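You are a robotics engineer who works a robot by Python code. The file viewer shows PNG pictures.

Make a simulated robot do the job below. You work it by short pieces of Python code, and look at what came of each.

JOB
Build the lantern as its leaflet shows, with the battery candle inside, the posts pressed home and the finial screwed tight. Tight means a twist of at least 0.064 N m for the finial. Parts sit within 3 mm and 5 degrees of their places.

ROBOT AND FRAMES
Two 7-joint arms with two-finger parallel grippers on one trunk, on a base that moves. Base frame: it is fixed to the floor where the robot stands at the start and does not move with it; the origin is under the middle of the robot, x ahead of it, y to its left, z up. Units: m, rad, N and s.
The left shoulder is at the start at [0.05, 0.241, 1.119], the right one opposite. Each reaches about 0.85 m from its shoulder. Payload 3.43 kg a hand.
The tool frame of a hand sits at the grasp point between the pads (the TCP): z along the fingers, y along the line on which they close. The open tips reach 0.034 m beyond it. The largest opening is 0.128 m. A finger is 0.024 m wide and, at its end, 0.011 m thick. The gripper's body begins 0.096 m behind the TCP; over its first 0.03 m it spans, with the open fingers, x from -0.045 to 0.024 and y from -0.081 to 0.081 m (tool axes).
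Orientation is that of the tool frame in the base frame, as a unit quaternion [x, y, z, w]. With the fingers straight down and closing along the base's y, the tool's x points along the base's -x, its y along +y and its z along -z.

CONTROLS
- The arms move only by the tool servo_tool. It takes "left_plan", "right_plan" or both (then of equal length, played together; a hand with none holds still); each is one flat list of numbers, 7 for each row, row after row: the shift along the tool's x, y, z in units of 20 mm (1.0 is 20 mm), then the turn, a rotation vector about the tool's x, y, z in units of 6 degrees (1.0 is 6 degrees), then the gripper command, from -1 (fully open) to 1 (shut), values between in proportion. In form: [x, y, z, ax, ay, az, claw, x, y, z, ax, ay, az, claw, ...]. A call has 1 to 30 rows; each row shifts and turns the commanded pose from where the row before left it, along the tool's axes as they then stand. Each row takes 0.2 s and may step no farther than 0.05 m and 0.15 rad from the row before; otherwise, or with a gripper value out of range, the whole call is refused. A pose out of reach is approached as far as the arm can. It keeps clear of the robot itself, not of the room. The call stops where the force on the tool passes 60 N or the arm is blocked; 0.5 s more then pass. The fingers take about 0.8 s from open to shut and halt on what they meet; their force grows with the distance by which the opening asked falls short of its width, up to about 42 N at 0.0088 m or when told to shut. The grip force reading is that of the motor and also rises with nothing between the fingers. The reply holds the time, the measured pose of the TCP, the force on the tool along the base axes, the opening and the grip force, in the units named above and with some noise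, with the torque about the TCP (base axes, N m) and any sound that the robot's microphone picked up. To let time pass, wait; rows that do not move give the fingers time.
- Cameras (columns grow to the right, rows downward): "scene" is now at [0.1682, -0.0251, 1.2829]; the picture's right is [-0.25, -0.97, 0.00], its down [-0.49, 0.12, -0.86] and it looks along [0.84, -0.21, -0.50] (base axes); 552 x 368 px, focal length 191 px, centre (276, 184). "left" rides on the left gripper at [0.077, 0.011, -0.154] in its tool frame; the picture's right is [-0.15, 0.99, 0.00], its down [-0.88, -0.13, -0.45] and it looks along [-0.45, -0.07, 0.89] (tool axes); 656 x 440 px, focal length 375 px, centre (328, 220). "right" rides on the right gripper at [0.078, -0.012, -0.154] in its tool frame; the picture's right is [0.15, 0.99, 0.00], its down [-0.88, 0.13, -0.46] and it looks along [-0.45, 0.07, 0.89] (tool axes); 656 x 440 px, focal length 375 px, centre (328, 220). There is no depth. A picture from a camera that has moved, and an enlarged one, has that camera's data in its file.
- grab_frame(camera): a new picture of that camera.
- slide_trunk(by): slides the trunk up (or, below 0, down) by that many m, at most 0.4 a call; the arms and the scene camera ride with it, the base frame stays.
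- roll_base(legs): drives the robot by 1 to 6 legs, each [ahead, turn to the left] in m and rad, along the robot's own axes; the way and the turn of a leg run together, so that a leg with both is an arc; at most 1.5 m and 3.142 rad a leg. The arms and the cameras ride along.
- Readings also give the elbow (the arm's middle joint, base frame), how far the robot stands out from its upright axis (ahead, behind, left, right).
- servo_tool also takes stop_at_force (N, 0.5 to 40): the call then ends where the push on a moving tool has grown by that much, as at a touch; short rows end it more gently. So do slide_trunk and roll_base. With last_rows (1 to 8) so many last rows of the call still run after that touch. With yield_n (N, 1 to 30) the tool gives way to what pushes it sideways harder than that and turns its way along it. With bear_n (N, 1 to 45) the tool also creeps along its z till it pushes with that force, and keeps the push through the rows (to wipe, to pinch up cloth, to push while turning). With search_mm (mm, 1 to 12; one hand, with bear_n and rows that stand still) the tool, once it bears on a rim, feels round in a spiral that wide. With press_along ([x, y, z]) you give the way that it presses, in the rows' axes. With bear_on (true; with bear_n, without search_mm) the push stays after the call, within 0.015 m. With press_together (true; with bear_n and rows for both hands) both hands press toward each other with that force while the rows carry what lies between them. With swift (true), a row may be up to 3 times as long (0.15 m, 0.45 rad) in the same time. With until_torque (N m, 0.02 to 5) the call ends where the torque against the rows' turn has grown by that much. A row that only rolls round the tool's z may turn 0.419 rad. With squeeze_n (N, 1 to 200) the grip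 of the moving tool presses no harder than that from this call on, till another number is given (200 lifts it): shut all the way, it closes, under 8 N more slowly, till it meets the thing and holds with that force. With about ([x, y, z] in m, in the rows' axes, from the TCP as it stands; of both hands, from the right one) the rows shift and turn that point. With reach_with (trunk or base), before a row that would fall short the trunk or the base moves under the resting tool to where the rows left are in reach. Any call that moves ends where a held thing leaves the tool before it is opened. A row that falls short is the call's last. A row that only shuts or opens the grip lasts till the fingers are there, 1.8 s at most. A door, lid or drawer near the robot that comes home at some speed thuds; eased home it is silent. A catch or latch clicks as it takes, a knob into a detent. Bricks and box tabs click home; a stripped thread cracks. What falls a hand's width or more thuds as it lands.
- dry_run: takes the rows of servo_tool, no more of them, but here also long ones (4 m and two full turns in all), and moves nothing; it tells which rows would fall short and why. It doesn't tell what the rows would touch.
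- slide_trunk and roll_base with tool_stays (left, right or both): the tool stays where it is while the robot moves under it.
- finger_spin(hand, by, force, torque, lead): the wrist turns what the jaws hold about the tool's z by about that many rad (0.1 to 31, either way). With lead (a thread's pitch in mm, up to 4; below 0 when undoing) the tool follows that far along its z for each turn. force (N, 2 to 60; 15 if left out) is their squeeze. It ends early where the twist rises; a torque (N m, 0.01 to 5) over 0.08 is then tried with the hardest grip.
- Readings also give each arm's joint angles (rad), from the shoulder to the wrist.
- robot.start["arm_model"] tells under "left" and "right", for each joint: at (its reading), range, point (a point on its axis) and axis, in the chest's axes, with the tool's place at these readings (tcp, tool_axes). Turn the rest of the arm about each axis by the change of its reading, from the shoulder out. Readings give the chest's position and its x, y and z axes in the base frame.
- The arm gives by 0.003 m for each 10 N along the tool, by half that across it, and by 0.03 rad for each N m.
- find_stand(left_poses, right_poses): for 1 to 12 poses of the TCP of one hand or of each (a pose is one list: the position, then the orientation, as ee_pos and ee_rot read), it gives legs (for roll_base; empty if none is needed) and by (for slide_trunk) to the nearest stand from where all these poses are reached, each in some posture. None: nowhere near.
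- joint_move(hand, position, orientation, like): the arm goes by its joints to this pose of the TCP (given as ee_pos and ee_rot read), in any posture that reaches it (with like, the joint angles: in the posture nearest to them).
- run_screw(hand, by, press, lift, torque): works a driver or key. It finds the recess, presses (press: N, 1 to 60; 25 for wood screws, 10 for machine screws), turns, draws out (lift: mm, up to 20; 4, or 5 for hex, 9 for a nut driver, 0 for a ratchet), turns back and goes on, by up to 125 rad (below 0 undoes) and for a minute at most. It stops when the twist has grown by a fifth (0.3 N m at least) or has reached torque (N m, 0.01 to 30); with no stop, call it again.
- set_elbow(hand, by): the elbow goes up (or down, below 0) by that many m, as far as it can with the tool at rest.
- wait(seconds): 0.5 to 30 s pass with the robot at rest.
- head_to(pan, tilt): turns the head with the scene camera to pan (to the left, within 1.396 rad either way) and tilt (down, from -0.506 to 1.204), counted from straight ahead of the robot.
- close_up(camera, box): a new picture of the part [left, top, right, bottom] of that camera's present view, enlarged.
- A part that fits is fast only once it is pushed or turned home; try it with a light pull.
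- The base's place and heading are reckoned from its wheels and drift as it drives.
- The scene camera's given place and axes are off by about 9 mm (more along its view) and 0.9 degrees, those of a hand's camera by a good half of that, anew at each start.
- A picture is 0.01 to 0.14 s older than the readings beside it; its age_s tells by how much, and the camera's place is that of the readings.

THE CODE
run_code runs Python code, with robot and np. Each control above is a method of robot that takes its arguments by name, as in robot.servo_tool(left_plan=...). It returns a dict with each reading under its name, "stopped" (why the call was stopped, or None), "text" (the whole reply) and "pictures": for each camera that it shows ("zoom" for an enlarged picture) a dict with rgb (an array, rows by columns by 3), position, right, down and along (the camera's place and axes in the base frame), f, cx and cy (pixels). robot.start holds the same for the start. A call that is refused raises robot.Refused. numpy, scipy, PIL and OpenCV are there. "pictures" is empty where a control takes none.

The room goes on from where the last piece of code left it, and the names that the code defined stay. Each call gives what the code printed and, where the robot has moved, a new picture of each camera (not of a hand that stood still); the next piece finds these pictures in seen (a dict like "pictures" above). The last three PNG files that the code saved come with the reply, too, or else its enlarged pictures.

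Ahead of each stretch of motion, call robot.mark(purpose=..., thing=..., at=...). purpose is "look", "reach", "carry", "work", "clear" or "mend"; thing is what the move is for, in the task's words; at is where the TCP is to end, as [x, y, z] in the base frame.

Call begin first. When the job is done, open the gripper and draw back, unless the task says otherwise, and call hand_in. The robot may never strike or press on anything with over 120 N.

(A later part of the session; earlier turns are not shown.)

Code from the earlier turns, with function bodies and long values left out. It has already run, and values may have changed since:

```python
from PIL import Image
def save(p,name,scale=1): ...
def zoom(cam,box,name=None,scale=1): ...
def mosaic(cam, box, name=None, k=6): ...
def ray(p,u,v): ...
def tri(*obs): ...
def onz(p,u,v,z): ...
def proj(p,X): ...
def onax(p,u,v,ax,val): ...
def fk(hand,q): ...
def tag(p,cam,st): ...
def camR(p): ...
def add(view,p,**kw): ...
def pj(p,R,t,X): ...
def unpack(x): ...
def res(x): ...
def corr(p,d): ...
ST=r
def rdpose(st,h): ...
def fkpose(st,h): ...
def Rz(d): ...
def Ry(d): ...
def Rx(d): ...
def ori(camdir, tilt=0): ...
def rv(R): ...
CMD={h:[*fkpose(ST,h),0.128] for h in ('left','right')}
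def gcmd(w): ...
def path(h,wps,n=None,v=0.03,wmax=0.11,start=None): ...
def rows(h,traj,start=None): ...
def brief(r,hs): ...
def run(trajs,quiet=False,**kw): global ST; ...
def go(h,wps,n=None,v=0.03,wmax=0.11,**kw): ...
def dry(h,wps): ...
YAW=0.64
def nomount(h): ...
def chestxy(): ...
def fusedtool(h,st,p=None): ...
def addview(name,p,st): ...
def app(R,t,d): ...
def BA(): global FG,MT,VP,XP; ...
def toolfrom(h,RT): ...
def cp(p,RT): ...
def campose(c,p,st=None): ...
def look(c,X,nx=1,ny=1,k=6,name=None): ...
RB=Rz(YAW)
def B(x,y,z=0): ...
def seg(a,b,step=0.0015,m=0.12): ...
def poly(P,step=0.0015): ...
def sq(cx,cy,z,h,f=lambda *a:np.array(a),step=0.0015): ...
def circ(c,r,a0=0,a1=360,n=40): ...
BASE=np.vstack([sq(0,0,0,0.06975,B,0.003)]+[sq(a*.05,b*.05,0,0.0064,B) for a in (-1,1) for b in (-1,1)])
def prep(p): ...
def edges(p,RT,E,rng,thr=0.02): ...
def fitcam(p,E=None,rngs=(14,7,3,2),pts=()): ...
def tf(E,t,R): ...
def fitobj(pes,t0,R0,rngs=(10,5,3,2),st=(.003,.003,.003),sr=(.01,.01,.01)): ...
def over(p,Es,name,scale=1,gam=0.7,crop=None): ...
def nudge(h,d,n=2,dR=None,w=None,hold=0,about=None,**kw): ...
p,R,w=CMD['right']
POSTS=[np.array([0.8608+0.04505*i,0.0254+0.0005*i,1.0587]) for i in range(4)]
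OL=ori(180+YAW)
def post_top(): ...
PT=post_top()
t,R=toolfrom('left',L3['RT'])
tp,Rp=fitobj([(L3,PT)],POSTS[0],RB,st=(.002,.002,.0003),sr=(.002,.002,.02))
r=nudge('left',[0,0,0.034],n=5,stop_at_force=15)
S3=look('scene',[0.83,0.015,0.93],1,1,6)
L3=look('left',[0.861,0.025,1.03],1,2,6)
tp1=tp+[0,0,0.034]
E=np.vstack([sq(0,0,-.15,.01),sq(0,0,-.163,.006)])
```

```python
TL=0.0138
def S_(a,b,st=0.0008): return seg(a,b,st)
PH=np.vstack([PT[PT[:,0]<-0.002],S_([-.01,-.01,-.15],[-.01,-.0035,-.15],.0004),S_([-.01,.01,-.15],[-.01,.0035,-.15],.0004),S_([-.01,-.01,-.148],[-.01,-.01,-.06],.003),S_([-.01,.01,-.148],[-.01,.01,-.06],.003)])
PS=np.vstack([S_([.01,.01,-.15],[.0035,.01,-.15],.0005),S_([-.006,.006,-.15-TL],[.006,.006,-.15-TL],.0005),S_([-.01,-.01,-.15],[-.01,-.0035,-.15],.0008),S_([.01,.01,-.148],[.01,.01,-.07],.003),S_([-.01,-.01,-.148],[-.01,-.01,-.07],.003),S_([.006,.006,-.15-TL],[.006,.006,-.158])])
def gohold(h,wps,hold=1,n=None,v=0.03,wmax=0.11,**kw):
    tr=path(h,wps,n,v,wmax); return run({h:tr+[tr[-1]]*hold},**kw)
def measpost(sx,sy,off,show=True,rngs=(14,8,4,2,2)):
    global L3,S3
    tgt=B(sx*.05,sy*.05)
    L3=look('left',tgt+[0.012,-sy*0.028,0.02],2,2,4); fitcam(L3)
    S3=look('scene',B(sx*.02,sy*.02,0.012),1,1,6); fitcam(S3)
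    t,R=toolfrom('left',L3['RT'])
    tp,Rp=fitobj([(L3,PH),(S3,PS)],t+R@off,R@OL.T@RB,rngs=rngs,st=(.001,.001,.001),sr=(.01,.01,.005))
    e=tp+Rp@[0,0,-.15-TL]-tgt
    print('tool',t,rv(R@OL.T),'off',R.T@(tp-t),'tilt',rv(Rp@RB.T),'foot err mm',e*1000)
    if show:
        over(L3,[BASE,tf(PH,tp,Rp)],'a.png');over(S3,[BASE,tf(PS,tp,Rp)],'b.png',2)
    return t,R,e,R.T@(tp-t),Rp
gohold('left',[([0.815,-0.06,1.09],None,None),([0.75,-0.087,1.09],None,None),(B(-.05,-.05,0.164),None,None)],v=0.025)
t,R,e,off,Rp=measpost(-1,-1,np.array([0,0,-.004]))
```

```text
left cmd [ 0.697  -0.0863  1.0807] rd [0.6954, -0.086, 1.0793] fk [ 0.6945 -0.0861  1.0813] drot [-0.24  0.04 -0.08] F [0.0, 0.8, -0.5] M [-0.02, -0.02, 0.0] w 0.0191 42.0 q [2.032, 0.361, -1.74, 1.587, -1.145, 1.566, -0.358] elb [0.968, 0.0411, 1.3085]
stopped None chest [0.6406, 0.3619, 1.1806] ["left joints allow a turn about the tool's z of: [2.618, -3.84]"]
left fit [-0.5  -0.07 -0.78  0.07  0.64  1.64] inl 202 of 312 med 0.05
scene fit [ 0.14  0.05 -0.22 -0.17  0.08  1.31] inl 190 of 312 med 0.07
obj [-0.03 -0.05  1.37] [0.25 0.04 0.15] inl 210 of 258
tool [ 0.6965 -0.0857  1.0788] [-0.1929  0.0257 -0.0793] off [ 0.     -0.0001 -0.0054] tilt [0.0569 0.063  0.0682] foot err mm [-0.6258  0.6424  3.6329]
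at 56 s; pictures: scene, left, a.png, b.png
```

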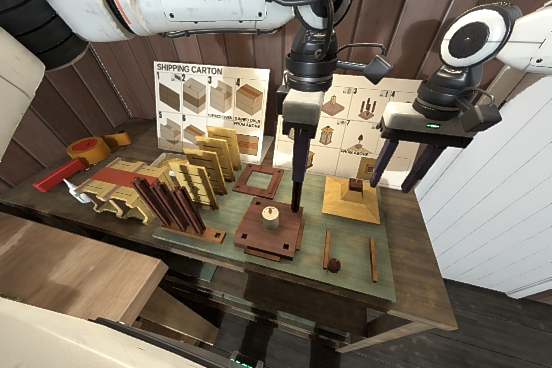

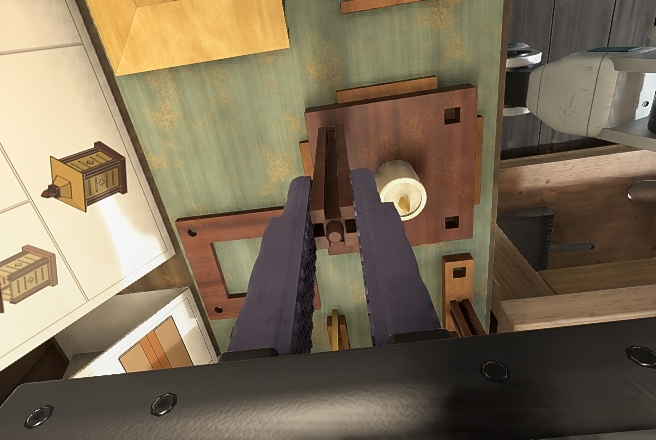

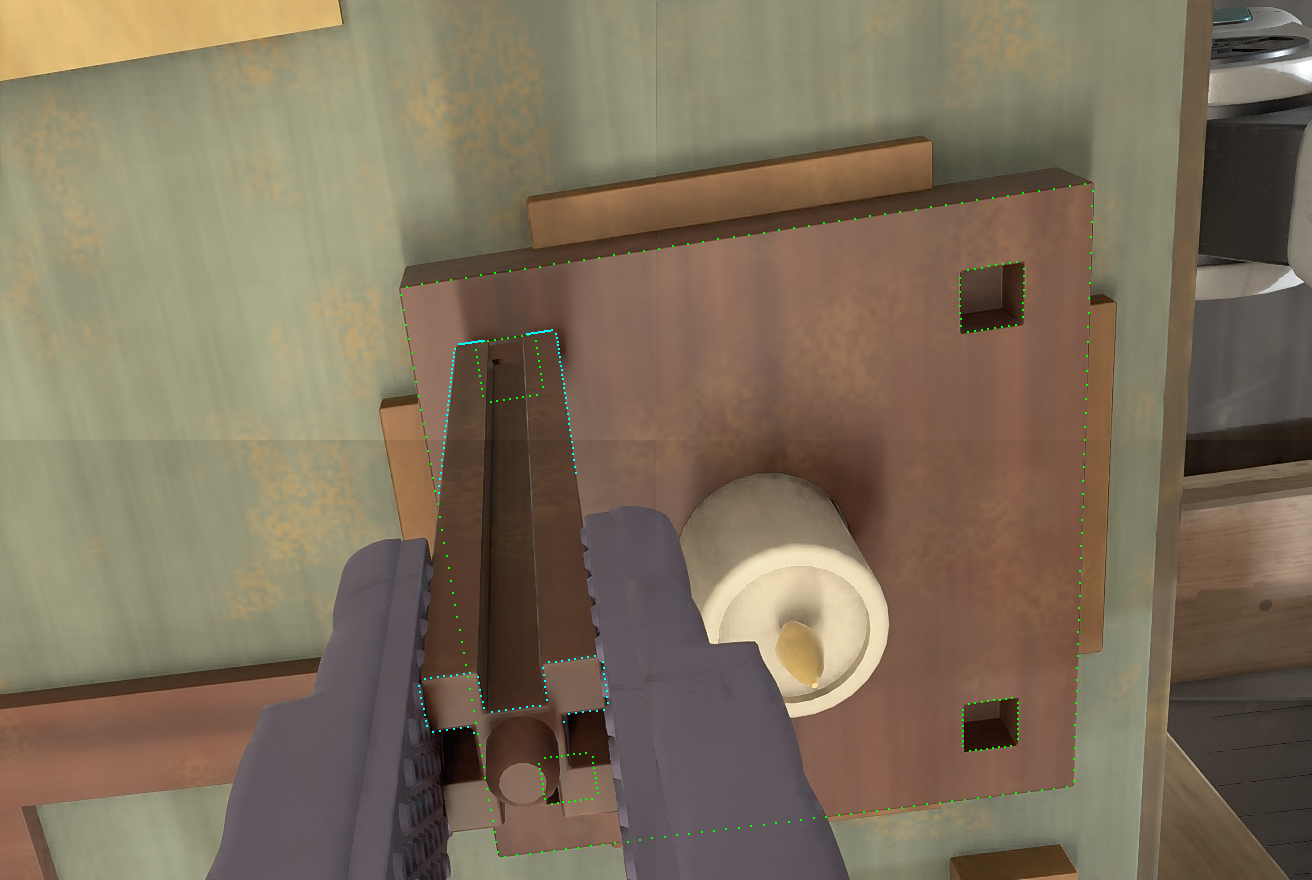

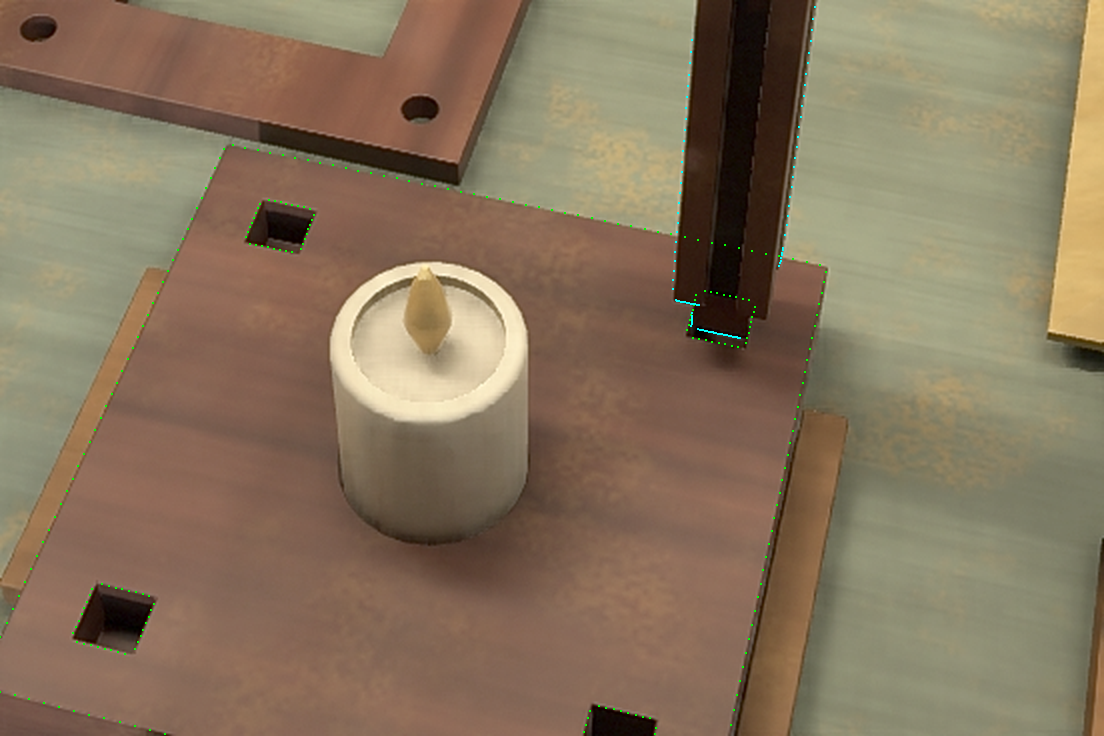

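```python
def descend(h,e,depth,step=0.002,f=4,dR=None):
    p,R,w=CMD[h]; d=np.array([-e[0],-e[1],0]); n=int(np.ceil(depth/step))
    if dR is not None: R=dR@R
    tr=[(p+d+[0,0,-.0005],R,w)]+[(p+d+[0,0,-.0005-depth*i/n],R,w) for i in range(1,n+1)]
    return run({h:tr},stop_at_force=f)
CMD['left'][:2]=t,R
r=descend('left',e,0.0195)
t,R,e,off,Rp=measpost(-1,-1,off)
```

```text
left cmd [ 0.6956 -0.086   1.0655] rd [0.6957, -0.0865, 1.0639] fk [ 0.6956 -0.086   1.0655] drot [0. 0. 0.] F [-0.2, 0.0, 1.4] M [0.0, 0.01, 0.0] w 0.0191 41.7 q [2.007, 0.372, -1.752, 1.613, -1.169, 1.536, -0.347] elb [0.974, 0.0393, 1.3011]
stopped stopped in row 11 (left hand): the force on the tool changed by as much as was asked; the commanded pose now lies on the row's line, as far along as the tool got chest [0.6406, 0.3619, 1.1805] ["left joints allow a turn about the tool's z of: [2.618, -3.84]", "stopped in row 11 (left hand): the force on the tool changed by as much as was asked; the commanded pose now lies on the row's line, as far along as the tool got"]
left fit [-0.5  -0.24 -1.09 -0.03  0.67  1.77] inl 226 of 312 med 0.37
scene fit [ 0.07 -0.06 -0.25 -0.23  0.21  1.65] inl 194 of 312 med 0.46
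obj [ 0.14 -0.   -0.28] [0.24 0.06 0.18] inl 222 of 258
tool [ 0.6975 -0.0864  1.063 ] [-0.2785  0.233   0.0011] off [-0.0001 -0.0001 -0.0051] tilt [-0.042   0.295   0.1848] foot err mm [ -0.1315  -0.2838 -12.3621]
at 60 s; pictures: scene, left, a.png, b.png
```

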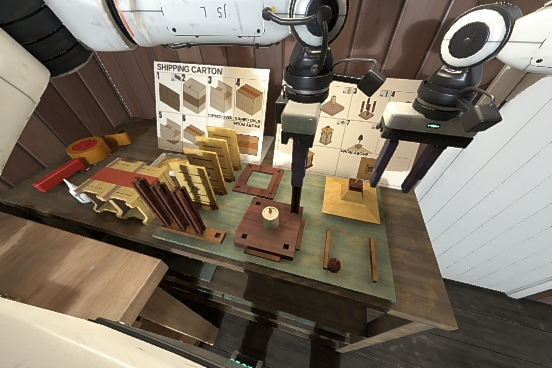

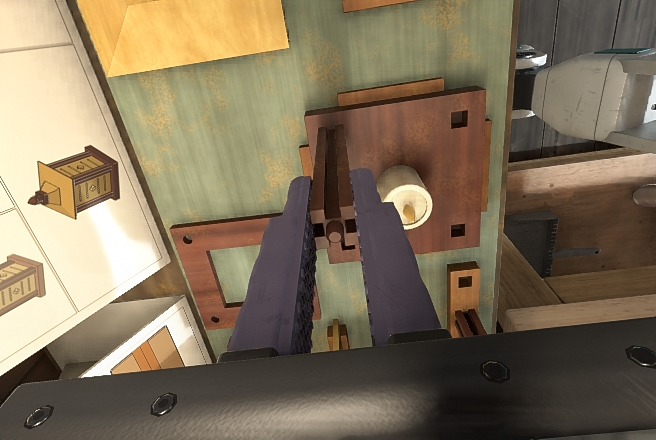

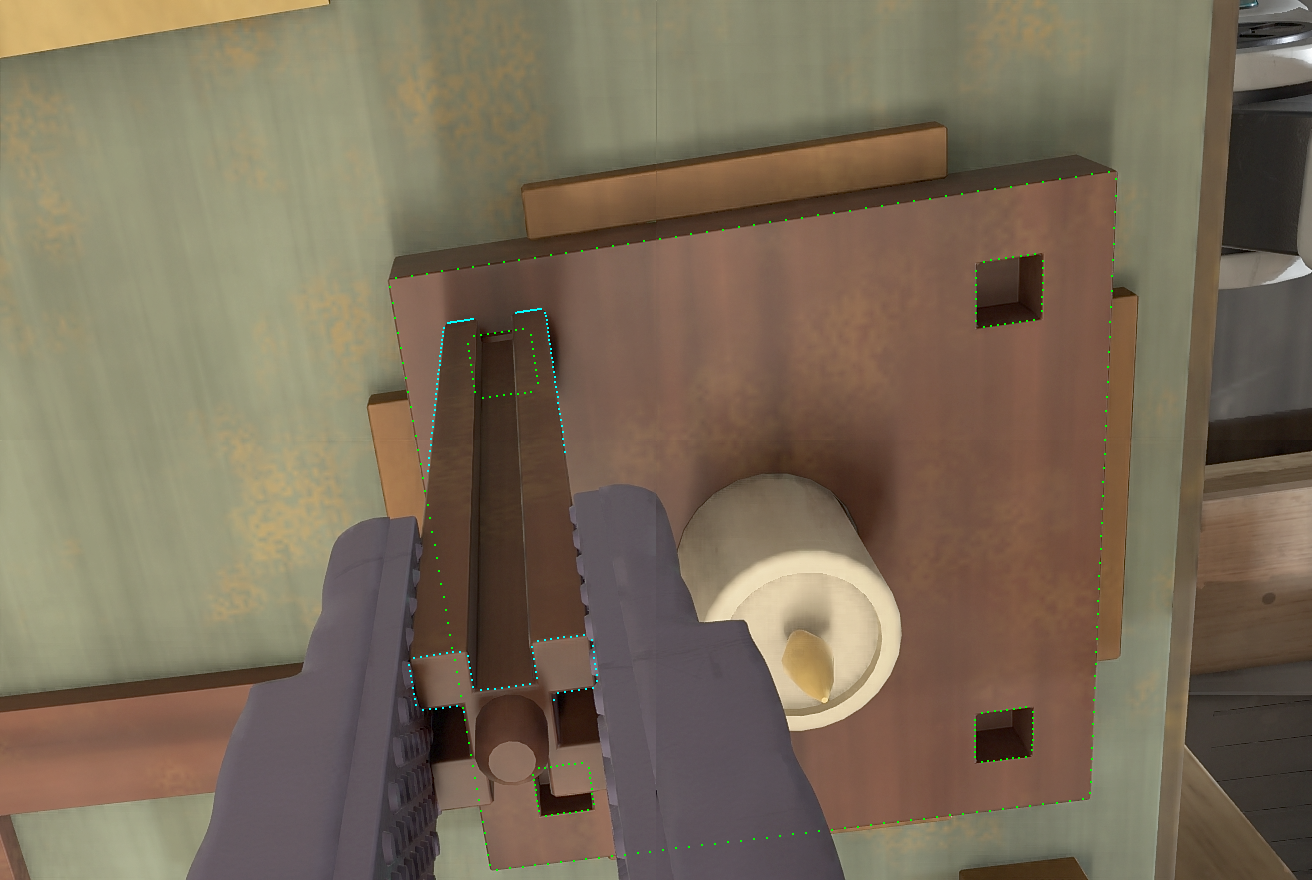

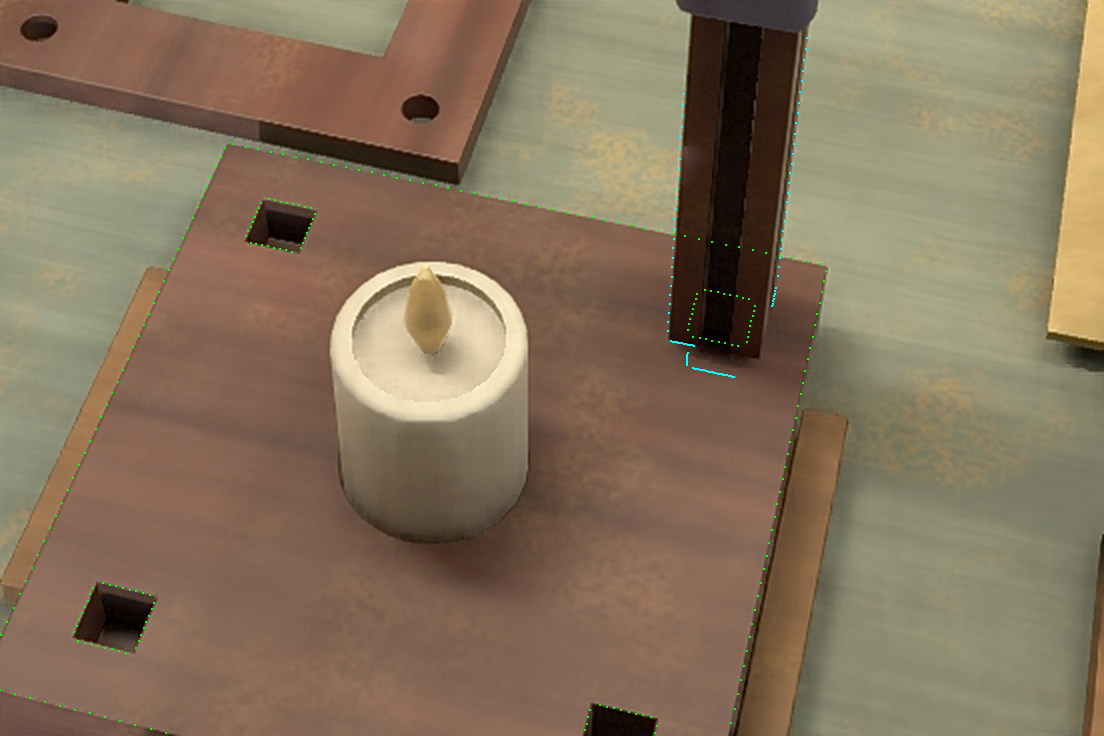

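```python
robot.mark(purpose='work',thing='first post',at=list(B(-.05,-.05,0.145)))
CMD['left'][:2]=t,R
p,R_,w=CMD['left']
r=run({'left':[(p+[0,0,-.002*i],R_,w) for i in range(1,8)]},stop_at_force=35)
t,R,e,off,Rp=measpost(-1,-1,off)
```

```text
left cmd [ 0.6975 -0.0864  1.049 ] rd [0.6955, -0.0873, 1.0638] fk [ 0.696  -0.0867  1.0625] drot [ 0.02 -0.16 -0.07] F [1.3, -1.5, 24.5] M [0.22, -0.23, -0.05] w 0.0191 42.4 q [2.0, 0.368, -1.752, 1.606, -1.175, 1.538, -0.351] elb [0.9711, 0.0375, 1.2974]
stopped None chest [0.641, 0.3631, 1.1791] ["left joints allow a turn about the tool's z of: [2.618, -3.84]", 'heard: snap']
left fit [-0.33  0.02 -0.66  0.78  0.45  1.55] inl 230 of 312 med 0.45
scene fit [ 0.08 -0.07 -0.38 -0.22  0.19  1.53] inl 200 of 312 med 0.42
obj [-0.14  0.    0.32] [0.29 0.03 0.13] inl 235 of 258
tool [ 0.6971 -0.0864  1.0617] [-0.2271 -0.001  -0.0518] off [ 0.     -0.0001 -0.0054] tilt [0.0651 0.0321 0.0829] foot err mm [  0.0641  -0.0231 -13.3399]
at 61 s; pictures: scene, a.png, b.png
```

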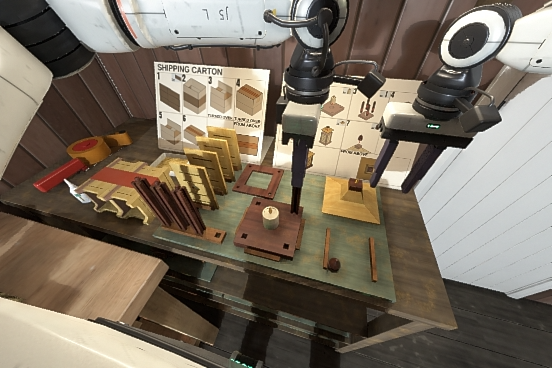

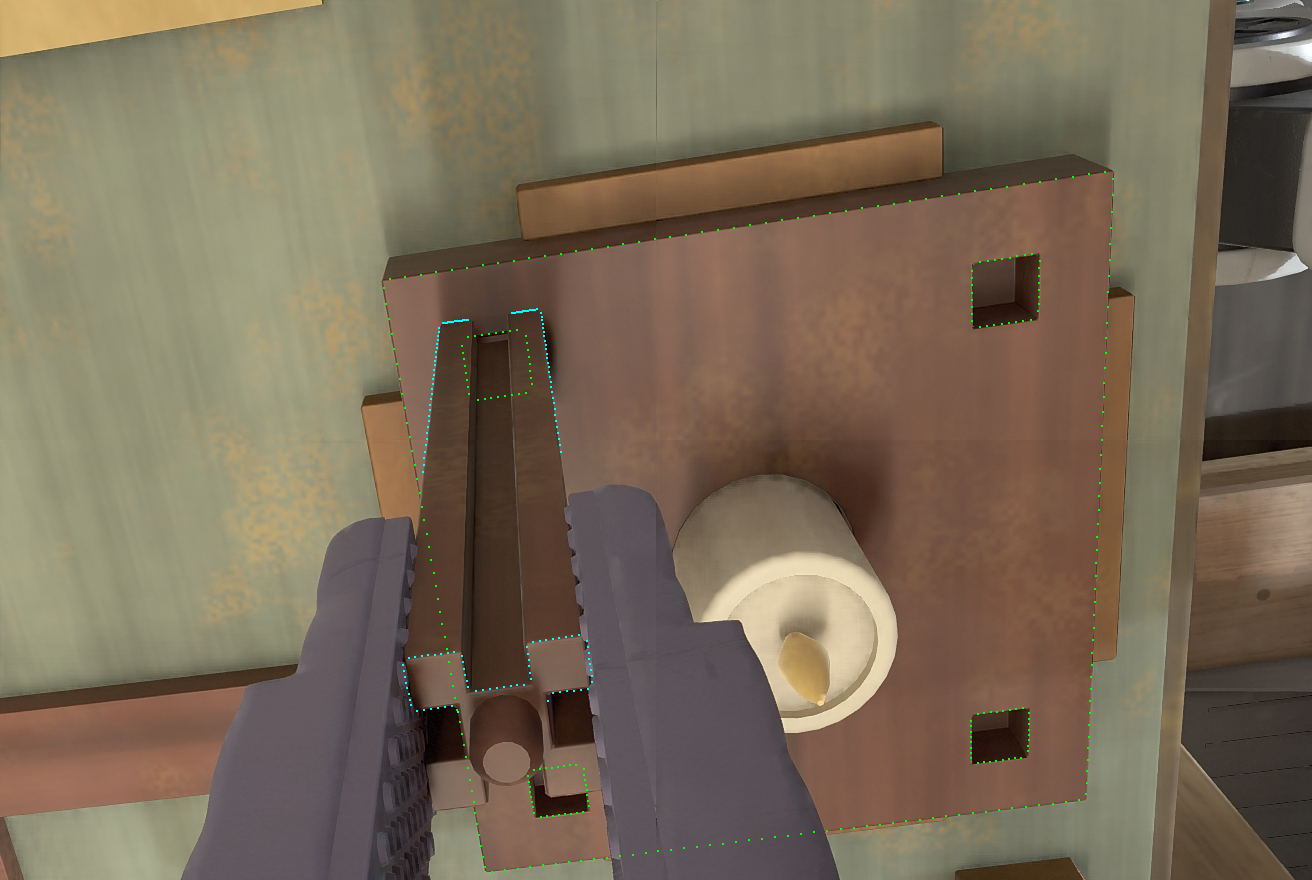

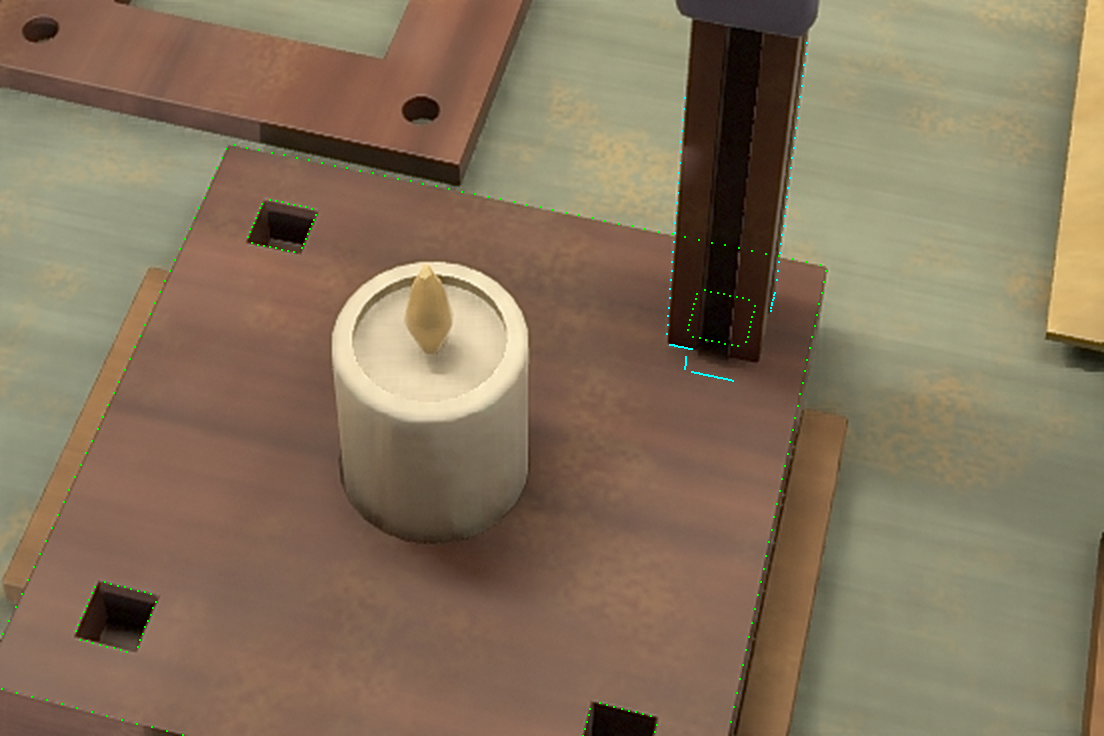

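```python
p0=t.copy(); R_=CMD['left'][1]; pc=CMD['left'][0]
q=np.array([pc[0],pc[1],p0[2]])
r=run({'left':[(q+[0,0,-.004],R_,0),(q,R_,0),(q+[0,0,.002],R_,0)]+[(q+[0,0,.002],R_,0)]*3})
t,R,e,off,Rp=measpost(-1,-1,off,show=False); _=over(S3,[BASE],'b.png',1)
```

```text
left cmd [ 0.6975 -0.0864  1.0637] rd [0.6957, -0.0867, 1.0633] fk [ 0.6959 -0.0866  1.063 ] drot [-0.02 -0.06 -0.07] F [0.4, 0.8, -4.4] M [-0.07, 0.1, 0.0] w 0.0191 41.7 q [2.004, 0.368, -1.749, 1.609, -1.173, 1.539, -0.347] elb [0.9713, 0.0375, 1.3017]
stopped None chest [0.6418, 0.362, 1.1782] ['left_mean force: [0.55, 0.67, -3.59]', 'right_mean force: [0.0, 0.2, 0.04]', "left joints allow a turn about the tool's z of: [2.618, -3.84]"]
left fit [-0.98  0.44 -0.39  0.46  0.63  1.69] inl 227 of 312 med 0.03
scene fit [-0.35 -0.46 -0.15 -0.46  0.45  1.64] inl 201 of 312 med 0.45
obj [ 0.2  -0.01 -0.42] [0.28 0.07 0.18] inl 233 of 258
tool [ 0.6971 -0.0863  1.0624] [-0.2562  0.0485 -0.0883] off [-0.0002 -0.0001 -0.005 ] tilt [0.0211 0.1229 0.0946] foot err mm [  0.0156  -0.0202 -13.1524]
at 62 s; pictures: scene, b.png
```

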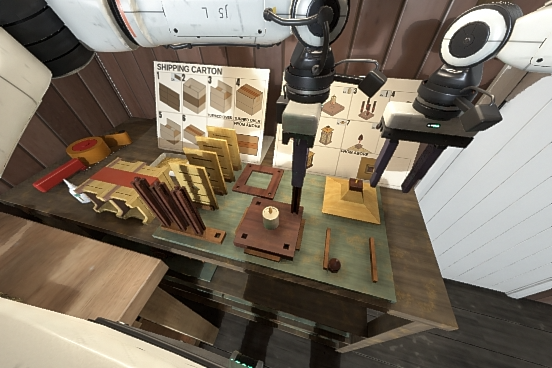

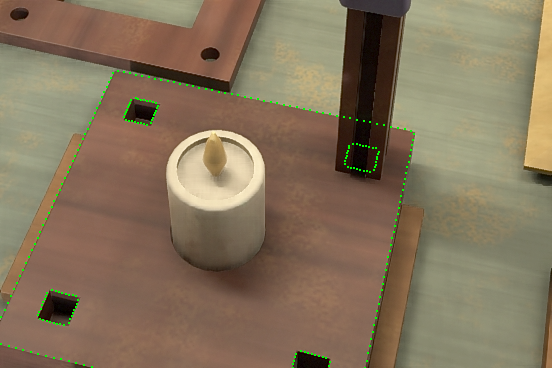

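```python
def grippost(i,nm):
    t,R=fusedtool('left',ST); e=t-POSTS[i]; print('grip err',e*1000)
    if abs(e[1])>0.0018 or abs(e[0])>0.003: nudge('left',[-e[0],-e[1],0],n=1,w=0.03,quiet=True); t,R=fusedtool('left',ST)
    r=go('left',[(None,None,0.0)],n=1,squeeze_n=200)
    assert 0.015<r['left_gripper_width']<0.022
    off=R.T@(POSTS[i]-t-[0.0008,0,-.001]); off[1]=0
    return off
robot.mark(purpose='clear',thing='first post',at=[0.73,-0.086,1.066])
p=CMD['left'][0]-[0,0,.0015]
run({'left':[(p,OL,0.0),(p,OL,0.04)]},quiet=True)
robot.mark(purpose='reach',thing='second post',at=list(POSTS[1]-[0,0,.004]))
gohold('left',[([0.735,-0.085,1.066],None,None),([0.865,0.025,1.06],None,None),(POSTS[1]-[0,0,.004],None,0.036)],v=0.025)
off=grippost(1,'second post')
```

```text
left cmd [0.9059 0.0259 1.0547] rd [0.9059, 0.0255, 1.0578] fk [0.9061 0.026  1.0564] drot [ 0.08 -0.35 -0.17] F [-0.2, 0.1, -0.4] M [-0.03, 0.01, 0.01] w 0.037 0.0 q [2.145, 1.162, -1.787, 2.225, -1.204, 1.689, -0.489] elb [1.1554, 0.1834, 1.2509]
stopped None chest [0.6418, 0.3622, 1.1785] ["left joints allow a turn about the tool's z of: [2.443, -3.491]"]
grip err [-0.2374 -0.0862 -1.6088]
left cmd [0.9059 0.0259 1.0547] rd [0.9058, 0.0256, 1.0576] fk [0.9054 0.0259 1.0563] drot [ 0.06 -0.29 -0.24] F [0.1, -0.4, 0.0] M [0.02, 0.02, 0.0] w 0.019 41.6 q [2.143, 1.161, -1.785, 2.225, -1.204, 1.688, -0.489] elb [1.1554, 0.1834, 1.2509]
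stopped None chest [0.6417, 0.3622, 1.1785] ['left_mean force: [-0.12, -0.18, 0.27]', 'right_mean force: [-0.15, -0.33, -0.02]', "left joints allow a turn about the tool's z of: [2.443, -3.491]"]
at 67 s; pictures: scene, left
```

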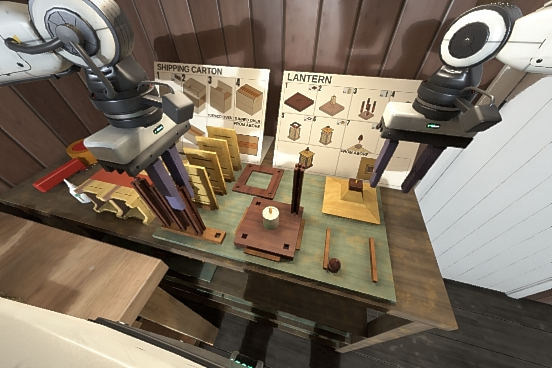

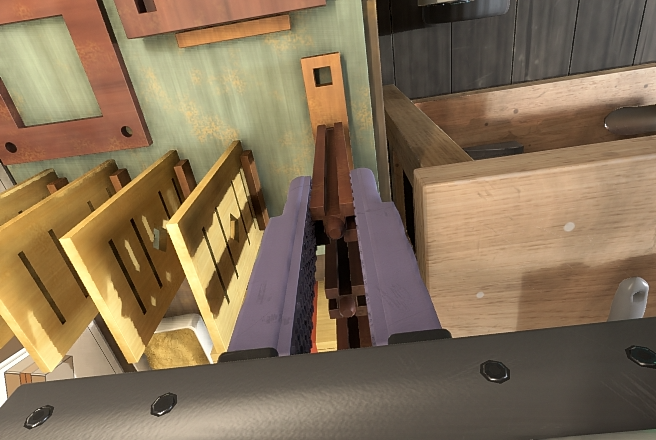

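```python
def carrypost(sx,sy,off,via,nm):
    robot.mark(purpose='carry',thing=nm,at=list(B(sx*.05,sy*.05,0.146)))
    t,R=fusedtool('left',ST); CMD['left'][0]=(CMD['left'][0]+t+[.0008,0,-.001])/2
    p=CMD['left'][0]
    tgt=B(sx*.05,sy*.05,0.15+TL+0.0045)-OL@off
    tr=[(p+[0,0,z],OL,0) for z in (.003,.009,.018)]
    tr+=path('left',[(p+[-.012,0,.034],None,None)]+[([*v,p[2]+.034],None,None) for v in via]+[(tgt,None,None)],v=0.025,start=tr[-1])
    return run({'left':tr+[tr[-1]]})
carrypost(1,-1,off,[(0.82,-0.06)],'second post')
t,R,e,off,Rp=measpost(1,-1,off)
```

```text
left cmd [ 0.7975 -0.0851  1.0824] rd [0.7977, -0.0853, 1.0841] fk [ 0.7982 -0.0844  1.0816] drot [ 0.08 -0.41 -0.15] F [0.4, 0.9, -0.2] M [-0.02, 0.0, 0.01] w 0.019 41.7 q [2.053, 0.648, -1.758, 1.73, -1.18, 1.628, -0.492] elb [1.0483, 0.0731, 1.2965]
stopped None chest [0.6418, 0.3622, 1.1781] ["left joints allow a turn about the tool's z of: [2.618, -3.84]"]
left fit [-0.18  0.21  0.29  0.6   0.37  1.3 ] inl 109 of 312 med 0.35
scene fit [-0.05 -0.4  -0.57 -0.49  0.28  1.19] inl 174 of 312 med 0.49
obj [-0.24  0.02  1.21] [0.05 0.3  0.19] inl 181 of 258
tool [ 0.7987 -0.0845  1.0819] [ 0.0433 -0.4287 -0.149 ] off [ 0.0008  0.     -0.0038] tilt [ 0.0959 -0.1243  0.043 ] foot err mm [1.2505 0.9561 5.1737]
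at 70 s; pictures: scene, left, a.png, b.png
```

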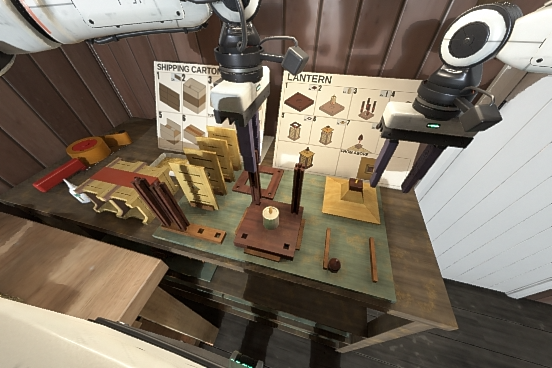

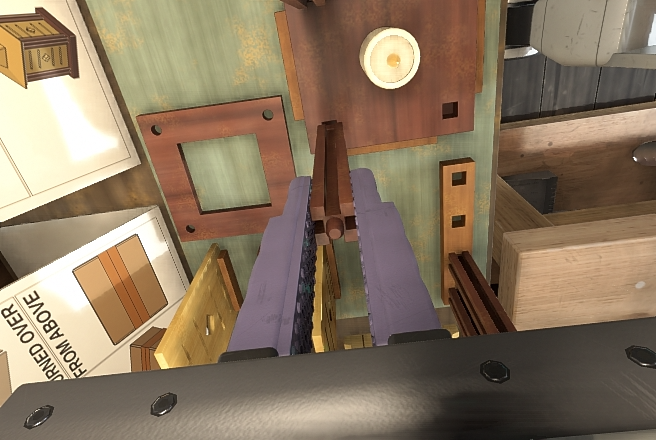

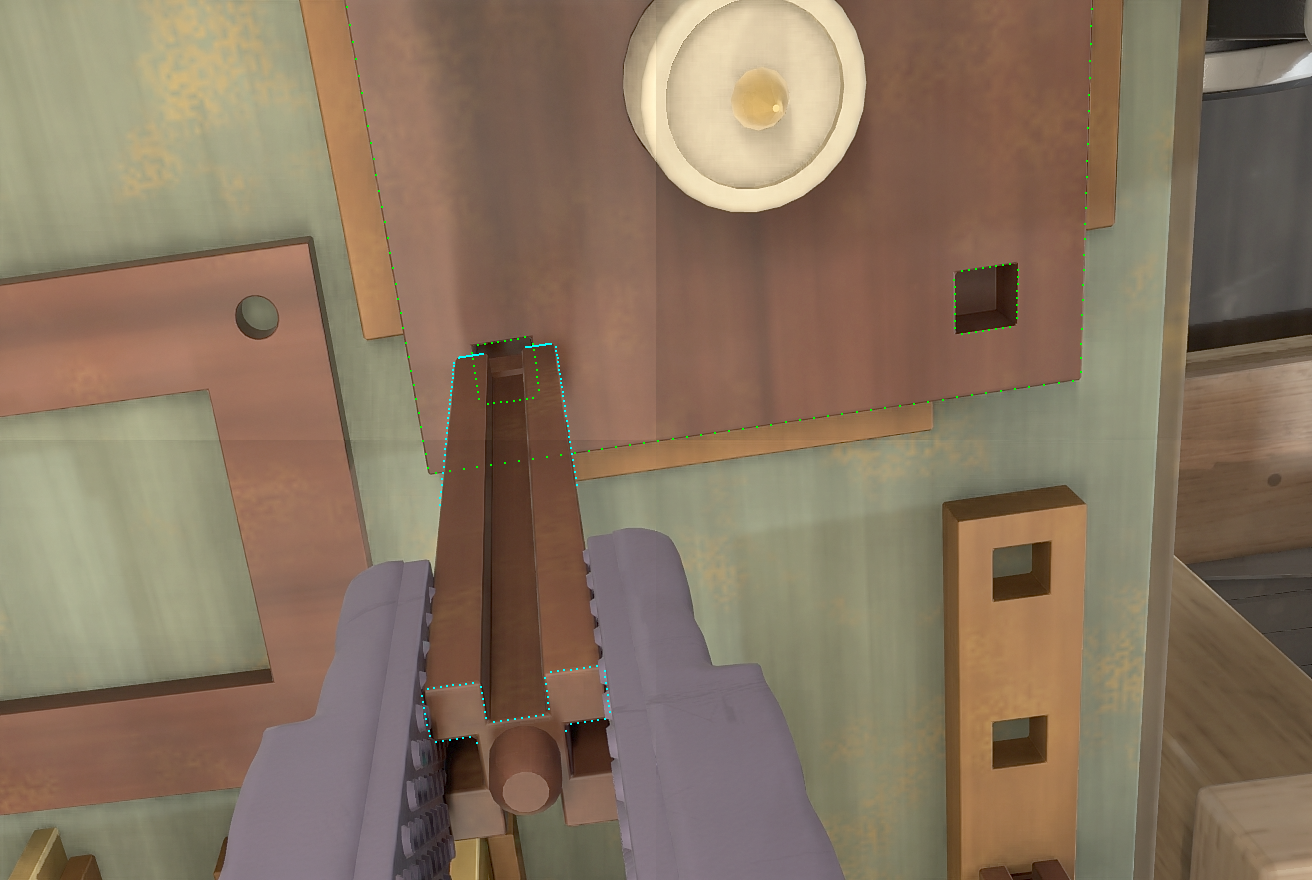

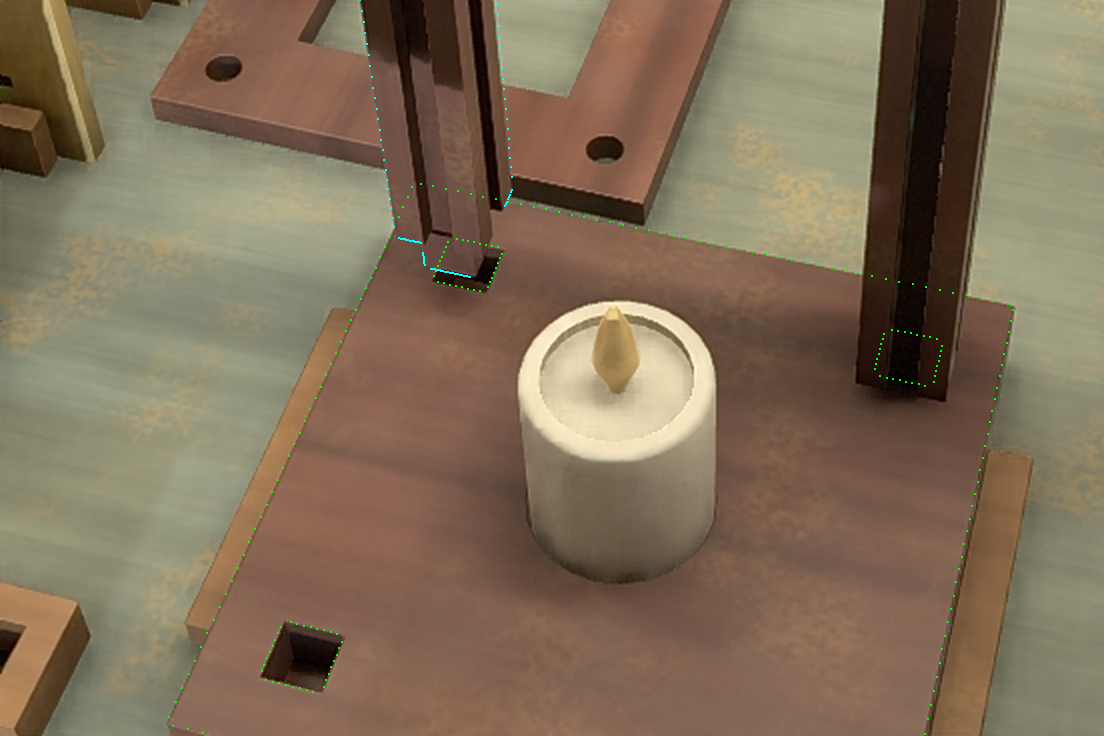

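```python
def insertpost(sx,sy,nm):
    global t,R,e,off,Rp
    CMD['left'][0]=t; Rk=CMD['left'][1]
    r=descend('left',e,e[2]+0.0155); CMD['left'][1]=Rk
    t,R,e,off,Rp=measpost(sx,sy,off,show=False); _=over(S3,[BASE,tf(PS,t+R@off,Rp)],'b.png',1)
    CMD['left'][0]=t
    if e[2]>-0.009: print('NOT IN'); return False
    return presspost(sx,sy,nm)
def presspost(sx,sy,nm):
    robot.mark(purpose='work',thing=nm,at=list(t))
    p,R_,w=CMD['left']
    r=run({'left':[(p+[0,0,-.003*i],R_,w) for i in range(1,6)]},stop_at_force=38)
    if r['stopped']: return False
    r=run({'left':[(p+[0,0,z],R_,w) for z in (-.007,-.002,.0008,.0008,.0008,.0008)]})
    return True
ok=insertpost(1,-1,'second post')
```

```text
left cmd [ 0.796  -0.0861  1.0762] rd [0.7959, -0.0871, 1.0779] fk [ 0.796  -0.0861  1.0762] drot [0. 0. 0.] F [0.8, -0.4, -0.2] M [0.03, -0.06, -0.01] w 0.019 41.7 q [2.04, 0.641, -1.759, 1.728, -1.19, 1.62, -0.489] elb [1.0493, 0.0706, 1.2954]
stopped stopped in row 7 (left hand): the force on the tool changed by as much as was asked; the commanded pose now lies on the row's line, as far along as the tool got chest [0.6418, 0.3622, 1.1781] ["left joints allow a turn about the tool's z of: [2.443, -3.84]", "stopped in row 7 (left hand): the force on the tool changed by as much as was asked; the commanded pose now lies on the row's line, as far along as the tool got"]
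left fit [-0.14  0.01  0.03  0.    0.19  1.54] inl 120 of 312 med 0.17
scene fit [-0.09 -0.49 -0.81 -0.56  0.37  1.3 ] inl 166 of 312 med 0.47
obj [ 0.46 -0.06 -0.97] [0.11 0.39 0.24] inl 226 of 258
tool [ 0.7966 -0.0861  1.0761] [ 0.11   -0.5043 -0.1634] off [ 0.0003 -0.     -0.0028] tilt [ 0.2221 -0.1158  0.0718] foot err mm [-0.4292 -0.415  -1.5858]
NOT IN
at 72 s; pictures: scene, left, b.png
```

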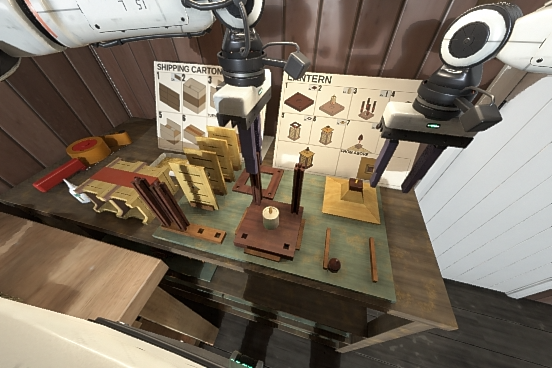

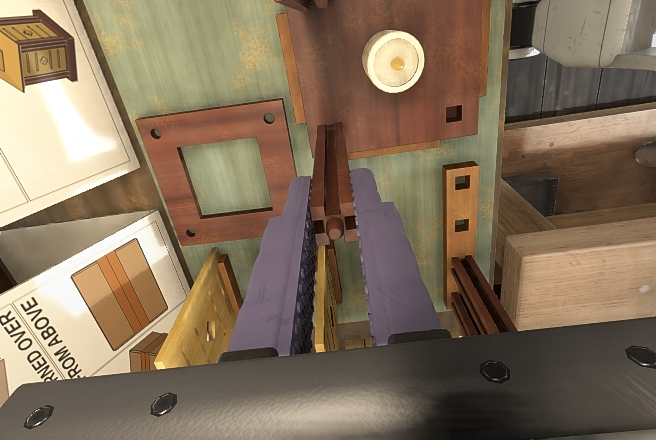

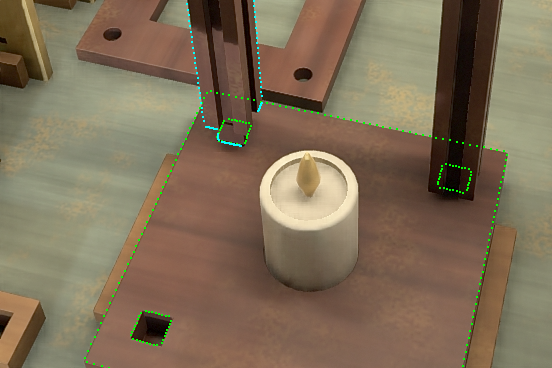

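```python
ok=insertpost(1,-1,'second post')
```

```text
left cmd [ 0.7961 -0.0859  1.0758] rd [0.7961, -0.0869, 1.0775] fk [ 0.7961 -0.0859  1.0758] drot [0. 0. 0.] F [0.0, 0.4, -0.4] M [-0.04, -0.07, 0.0] w 0.019 42.2 q [2.039, 0.642, -1.758, 1.73, -1.192, 1.62, -0.487] elb [1.0493, 0.0706, 1.2954]
stopped stopped in row 3 (left hand): the force on the tool changed by as much as was asked; the commanded pose now lies on the row's line, as far along as the tool got chest [0.6418, 0.3622, 1.178] ["left joints allow a turn about the tool's z of: [2.443, -3.84]", "stopped in row 3 (left hand): the force on the tool changed by as much as was asked; the commanded pose now lies on the row's line, as far along as the tool got"]
left fit [-0.09  0.02  0.22  0.17  0.16  1.41] inl 116 of 312 med 0.11
scene fit [-0.16 -0.5  -0.85 -0.57  0.39  1.46] inl 157 of 312 med 0.52
obj [-0.07  0.    0.15] [0.12 0.38 0.22] inl 195 of 258
tool [ 0.7967 -0.0858  1.0758] [ 0.0467 -0.5081 -0.1591] off [ 0.0004 -0.     -0.003 ] tilt [ 0.1676 -0.1287  0.0585] foot err mm [-0.3144 -0.2105 -1.7006]
NOT IN
at 73 s; pictures: scene, b.png
```

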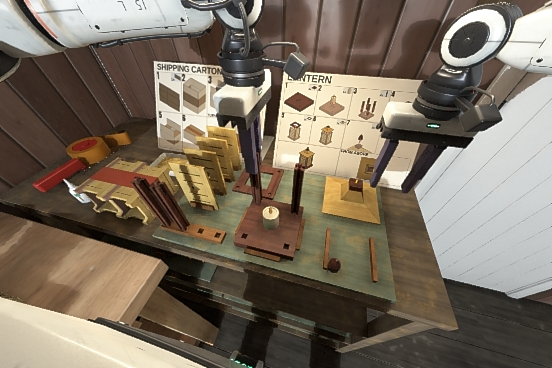

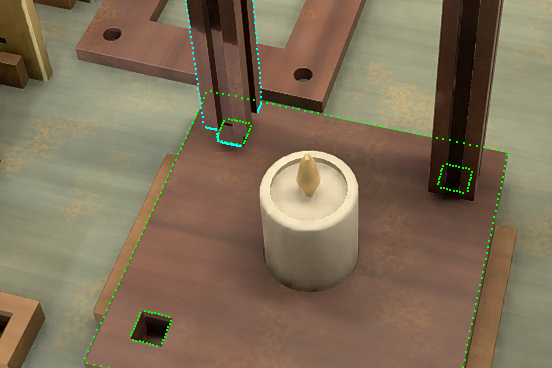

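```python
def cropat(p,X,hw,scale,Es=(),gam=0.6):
    u,v=pj(p,*p['RT'],X); u,v=int(u),int(v)
    q=dict(p); q['rgb']=np.array(Image.fromarray(p['rgb']).crop([u-hw,v-hw,u+hw,v+hw])); q['cx']=p['cx']-(u-hw); q['cy']=p['cy']-(v-hw)
    return over(q,Es,None,scale,gam)
def side(ims,name):
    H=max(i.height for i in ims); o=Image.new('RGB',(sum(i.width for i in ims),H)); x=0
    for i in ims: o.paste(i,(x,0)); x+=i.width
    o.save(name)
Lz=look('left',B(.05,-.05))
side([cropat(Lz,B(.045,-.05),100,3),cropat(S3,B(.05,-.05),40,7.5)],'a.png')
```

```text
at 73 s; pictures: a.png
```

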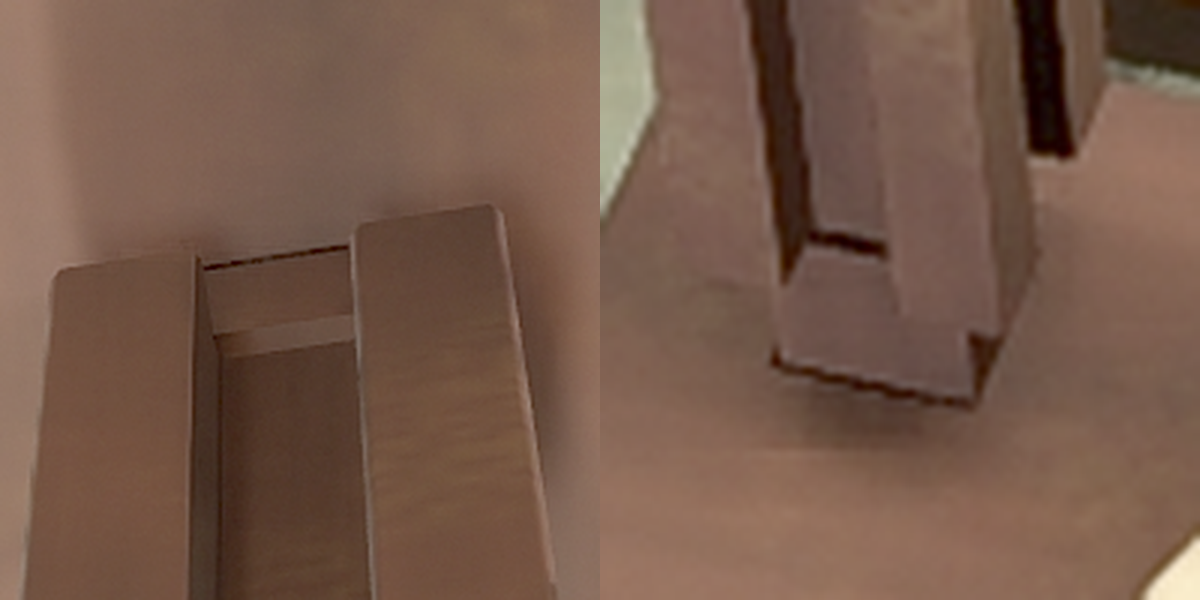

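```python
def insertpost(sx,sy,nm,f=8):
    global t,R,e,off,Rp
    CMD['left'][0]=t; Rk=CMD['left'][1]
    r=descend('left',e,e[2]+0.0145,f=f); CMD['left'][1]=Rk
    t,R,e,off,Rp=measpost(sx,sy,off,show=False); _=over(S3,[BASE,tf(PS,t+R@off,Rp)],'b.png',1)
    CMD['left'][0]=t if r['stopped'] else np.array([t[0],t[1],CMD['left'][0][2]])
    if e[2]>-0.009: print('NOT IN'); return False
    return presspost(sx,sy,nm)
def presspost(sx,sy,nm):
    robot.mark(purpose='work',thing=nm,at=list(t))
    _,R_,w=CMD['left']; p=t.copy()
    r=run({'left':[(p+[0,0,-z],R_,w) for z in (.005,.008,.011,.013,.015)]},stop_at_force=38)
    if r['stopped']: return False
    r=run({'left':[(p+[0,0,z],R_,w) for z in (-.007,-.002,.0008,.0008,.0008,.0008)]})
    return True
e[:2]=[-0.0002,-0.0003]
ok=insertpost(1,-1,'second post',10)
```

```text
left cmd [ 0.7969 -0.0855  1.0625] rd [0.7957, -0.0845, 1.0655] fk [ 0.7965 -0.0859  1.0648] drot [ 0.1  -0.41 -0.12] F [2.2, -0.7, 4.6] M [-0.01, -0.19, 0.02] w 0.019 41.8 q [2.019, 0.649, -1.765, 1.745, -1.21, 1.6, -0.482] elb [1.0505, 0.0714, 1.2873]
stopped None chest [0.6417, 0.3624, 1.1782] ["left joints allow a turn about the tool's z of: [2.443, -3.84]"]
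left fit [-0.34 -0.09  0.3   0.01  0.73  1.23] inl 119 of 312 med 0.34
scene fit [-0.13 -0.42 -0.68 -0.54  0.28  1.16] inl 162 of 312 med 0.48
obj [-0.04  0.    0.07] [0.13 0.37 0.19] inl 220 of 258
tool [ 0.797  -0.0856  1.065 ] [ 0.0945 -0.4153 -0.1644] off [ 0.0004 -0.     -0.0031] tilt [ 0.2239 -0.0435  0.025 ] foot err mm [ -0.3338   0.1278 -12.399 ]
left cmd [ 0.797  -0.0856  1.05  ] rd [0.7964, -0.086, 1.0652] fk [ 0.7965 -0.0849  1.0631] drot [ 0.02 -0.44 -0.2 ] F [5.0, 1.3, 26.9] M [0.23, -0.41, -0.03] w 0.019 42.1 q [2.012, 0.646, -1.763, 1.742, -1.215, 1.599, -0.483] elb [1.0481, 0.0733, 1.2857]
stopped None chest [0.6424, 0.3646, 1.1777] ["left joints allow a turn about the tool's z of: [2.443, -3.84]", 'heard: snap']
left cmd [ 0.797  -0.0856  1.0658] rd [0.7952, -0.088, 1.064] fk [ 0.7945 -0.0862  1.0662] drot [-0.05 -0.54 -0.16] F [0.4, 0.4, -4.3] M [-0.21, -0.35, 0.04] w 0.019 42.0 q [2.018, 0.646, -1.759, 1.747, -1.213, 1.604, -0.476] elb [1.0481, 0.0733, 1.2857]
stopped None chest [0.641, 0.3615, 1.1789] ['left_mean force: [1.15, -0.31, -3.89]', 'right_mean force: [0.11, 0.08, -0.13]', "left joints allow a turn about the tool's z of: [2.443, -3.84]"]
at 78 s; pictures: scene, left, b.png
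```

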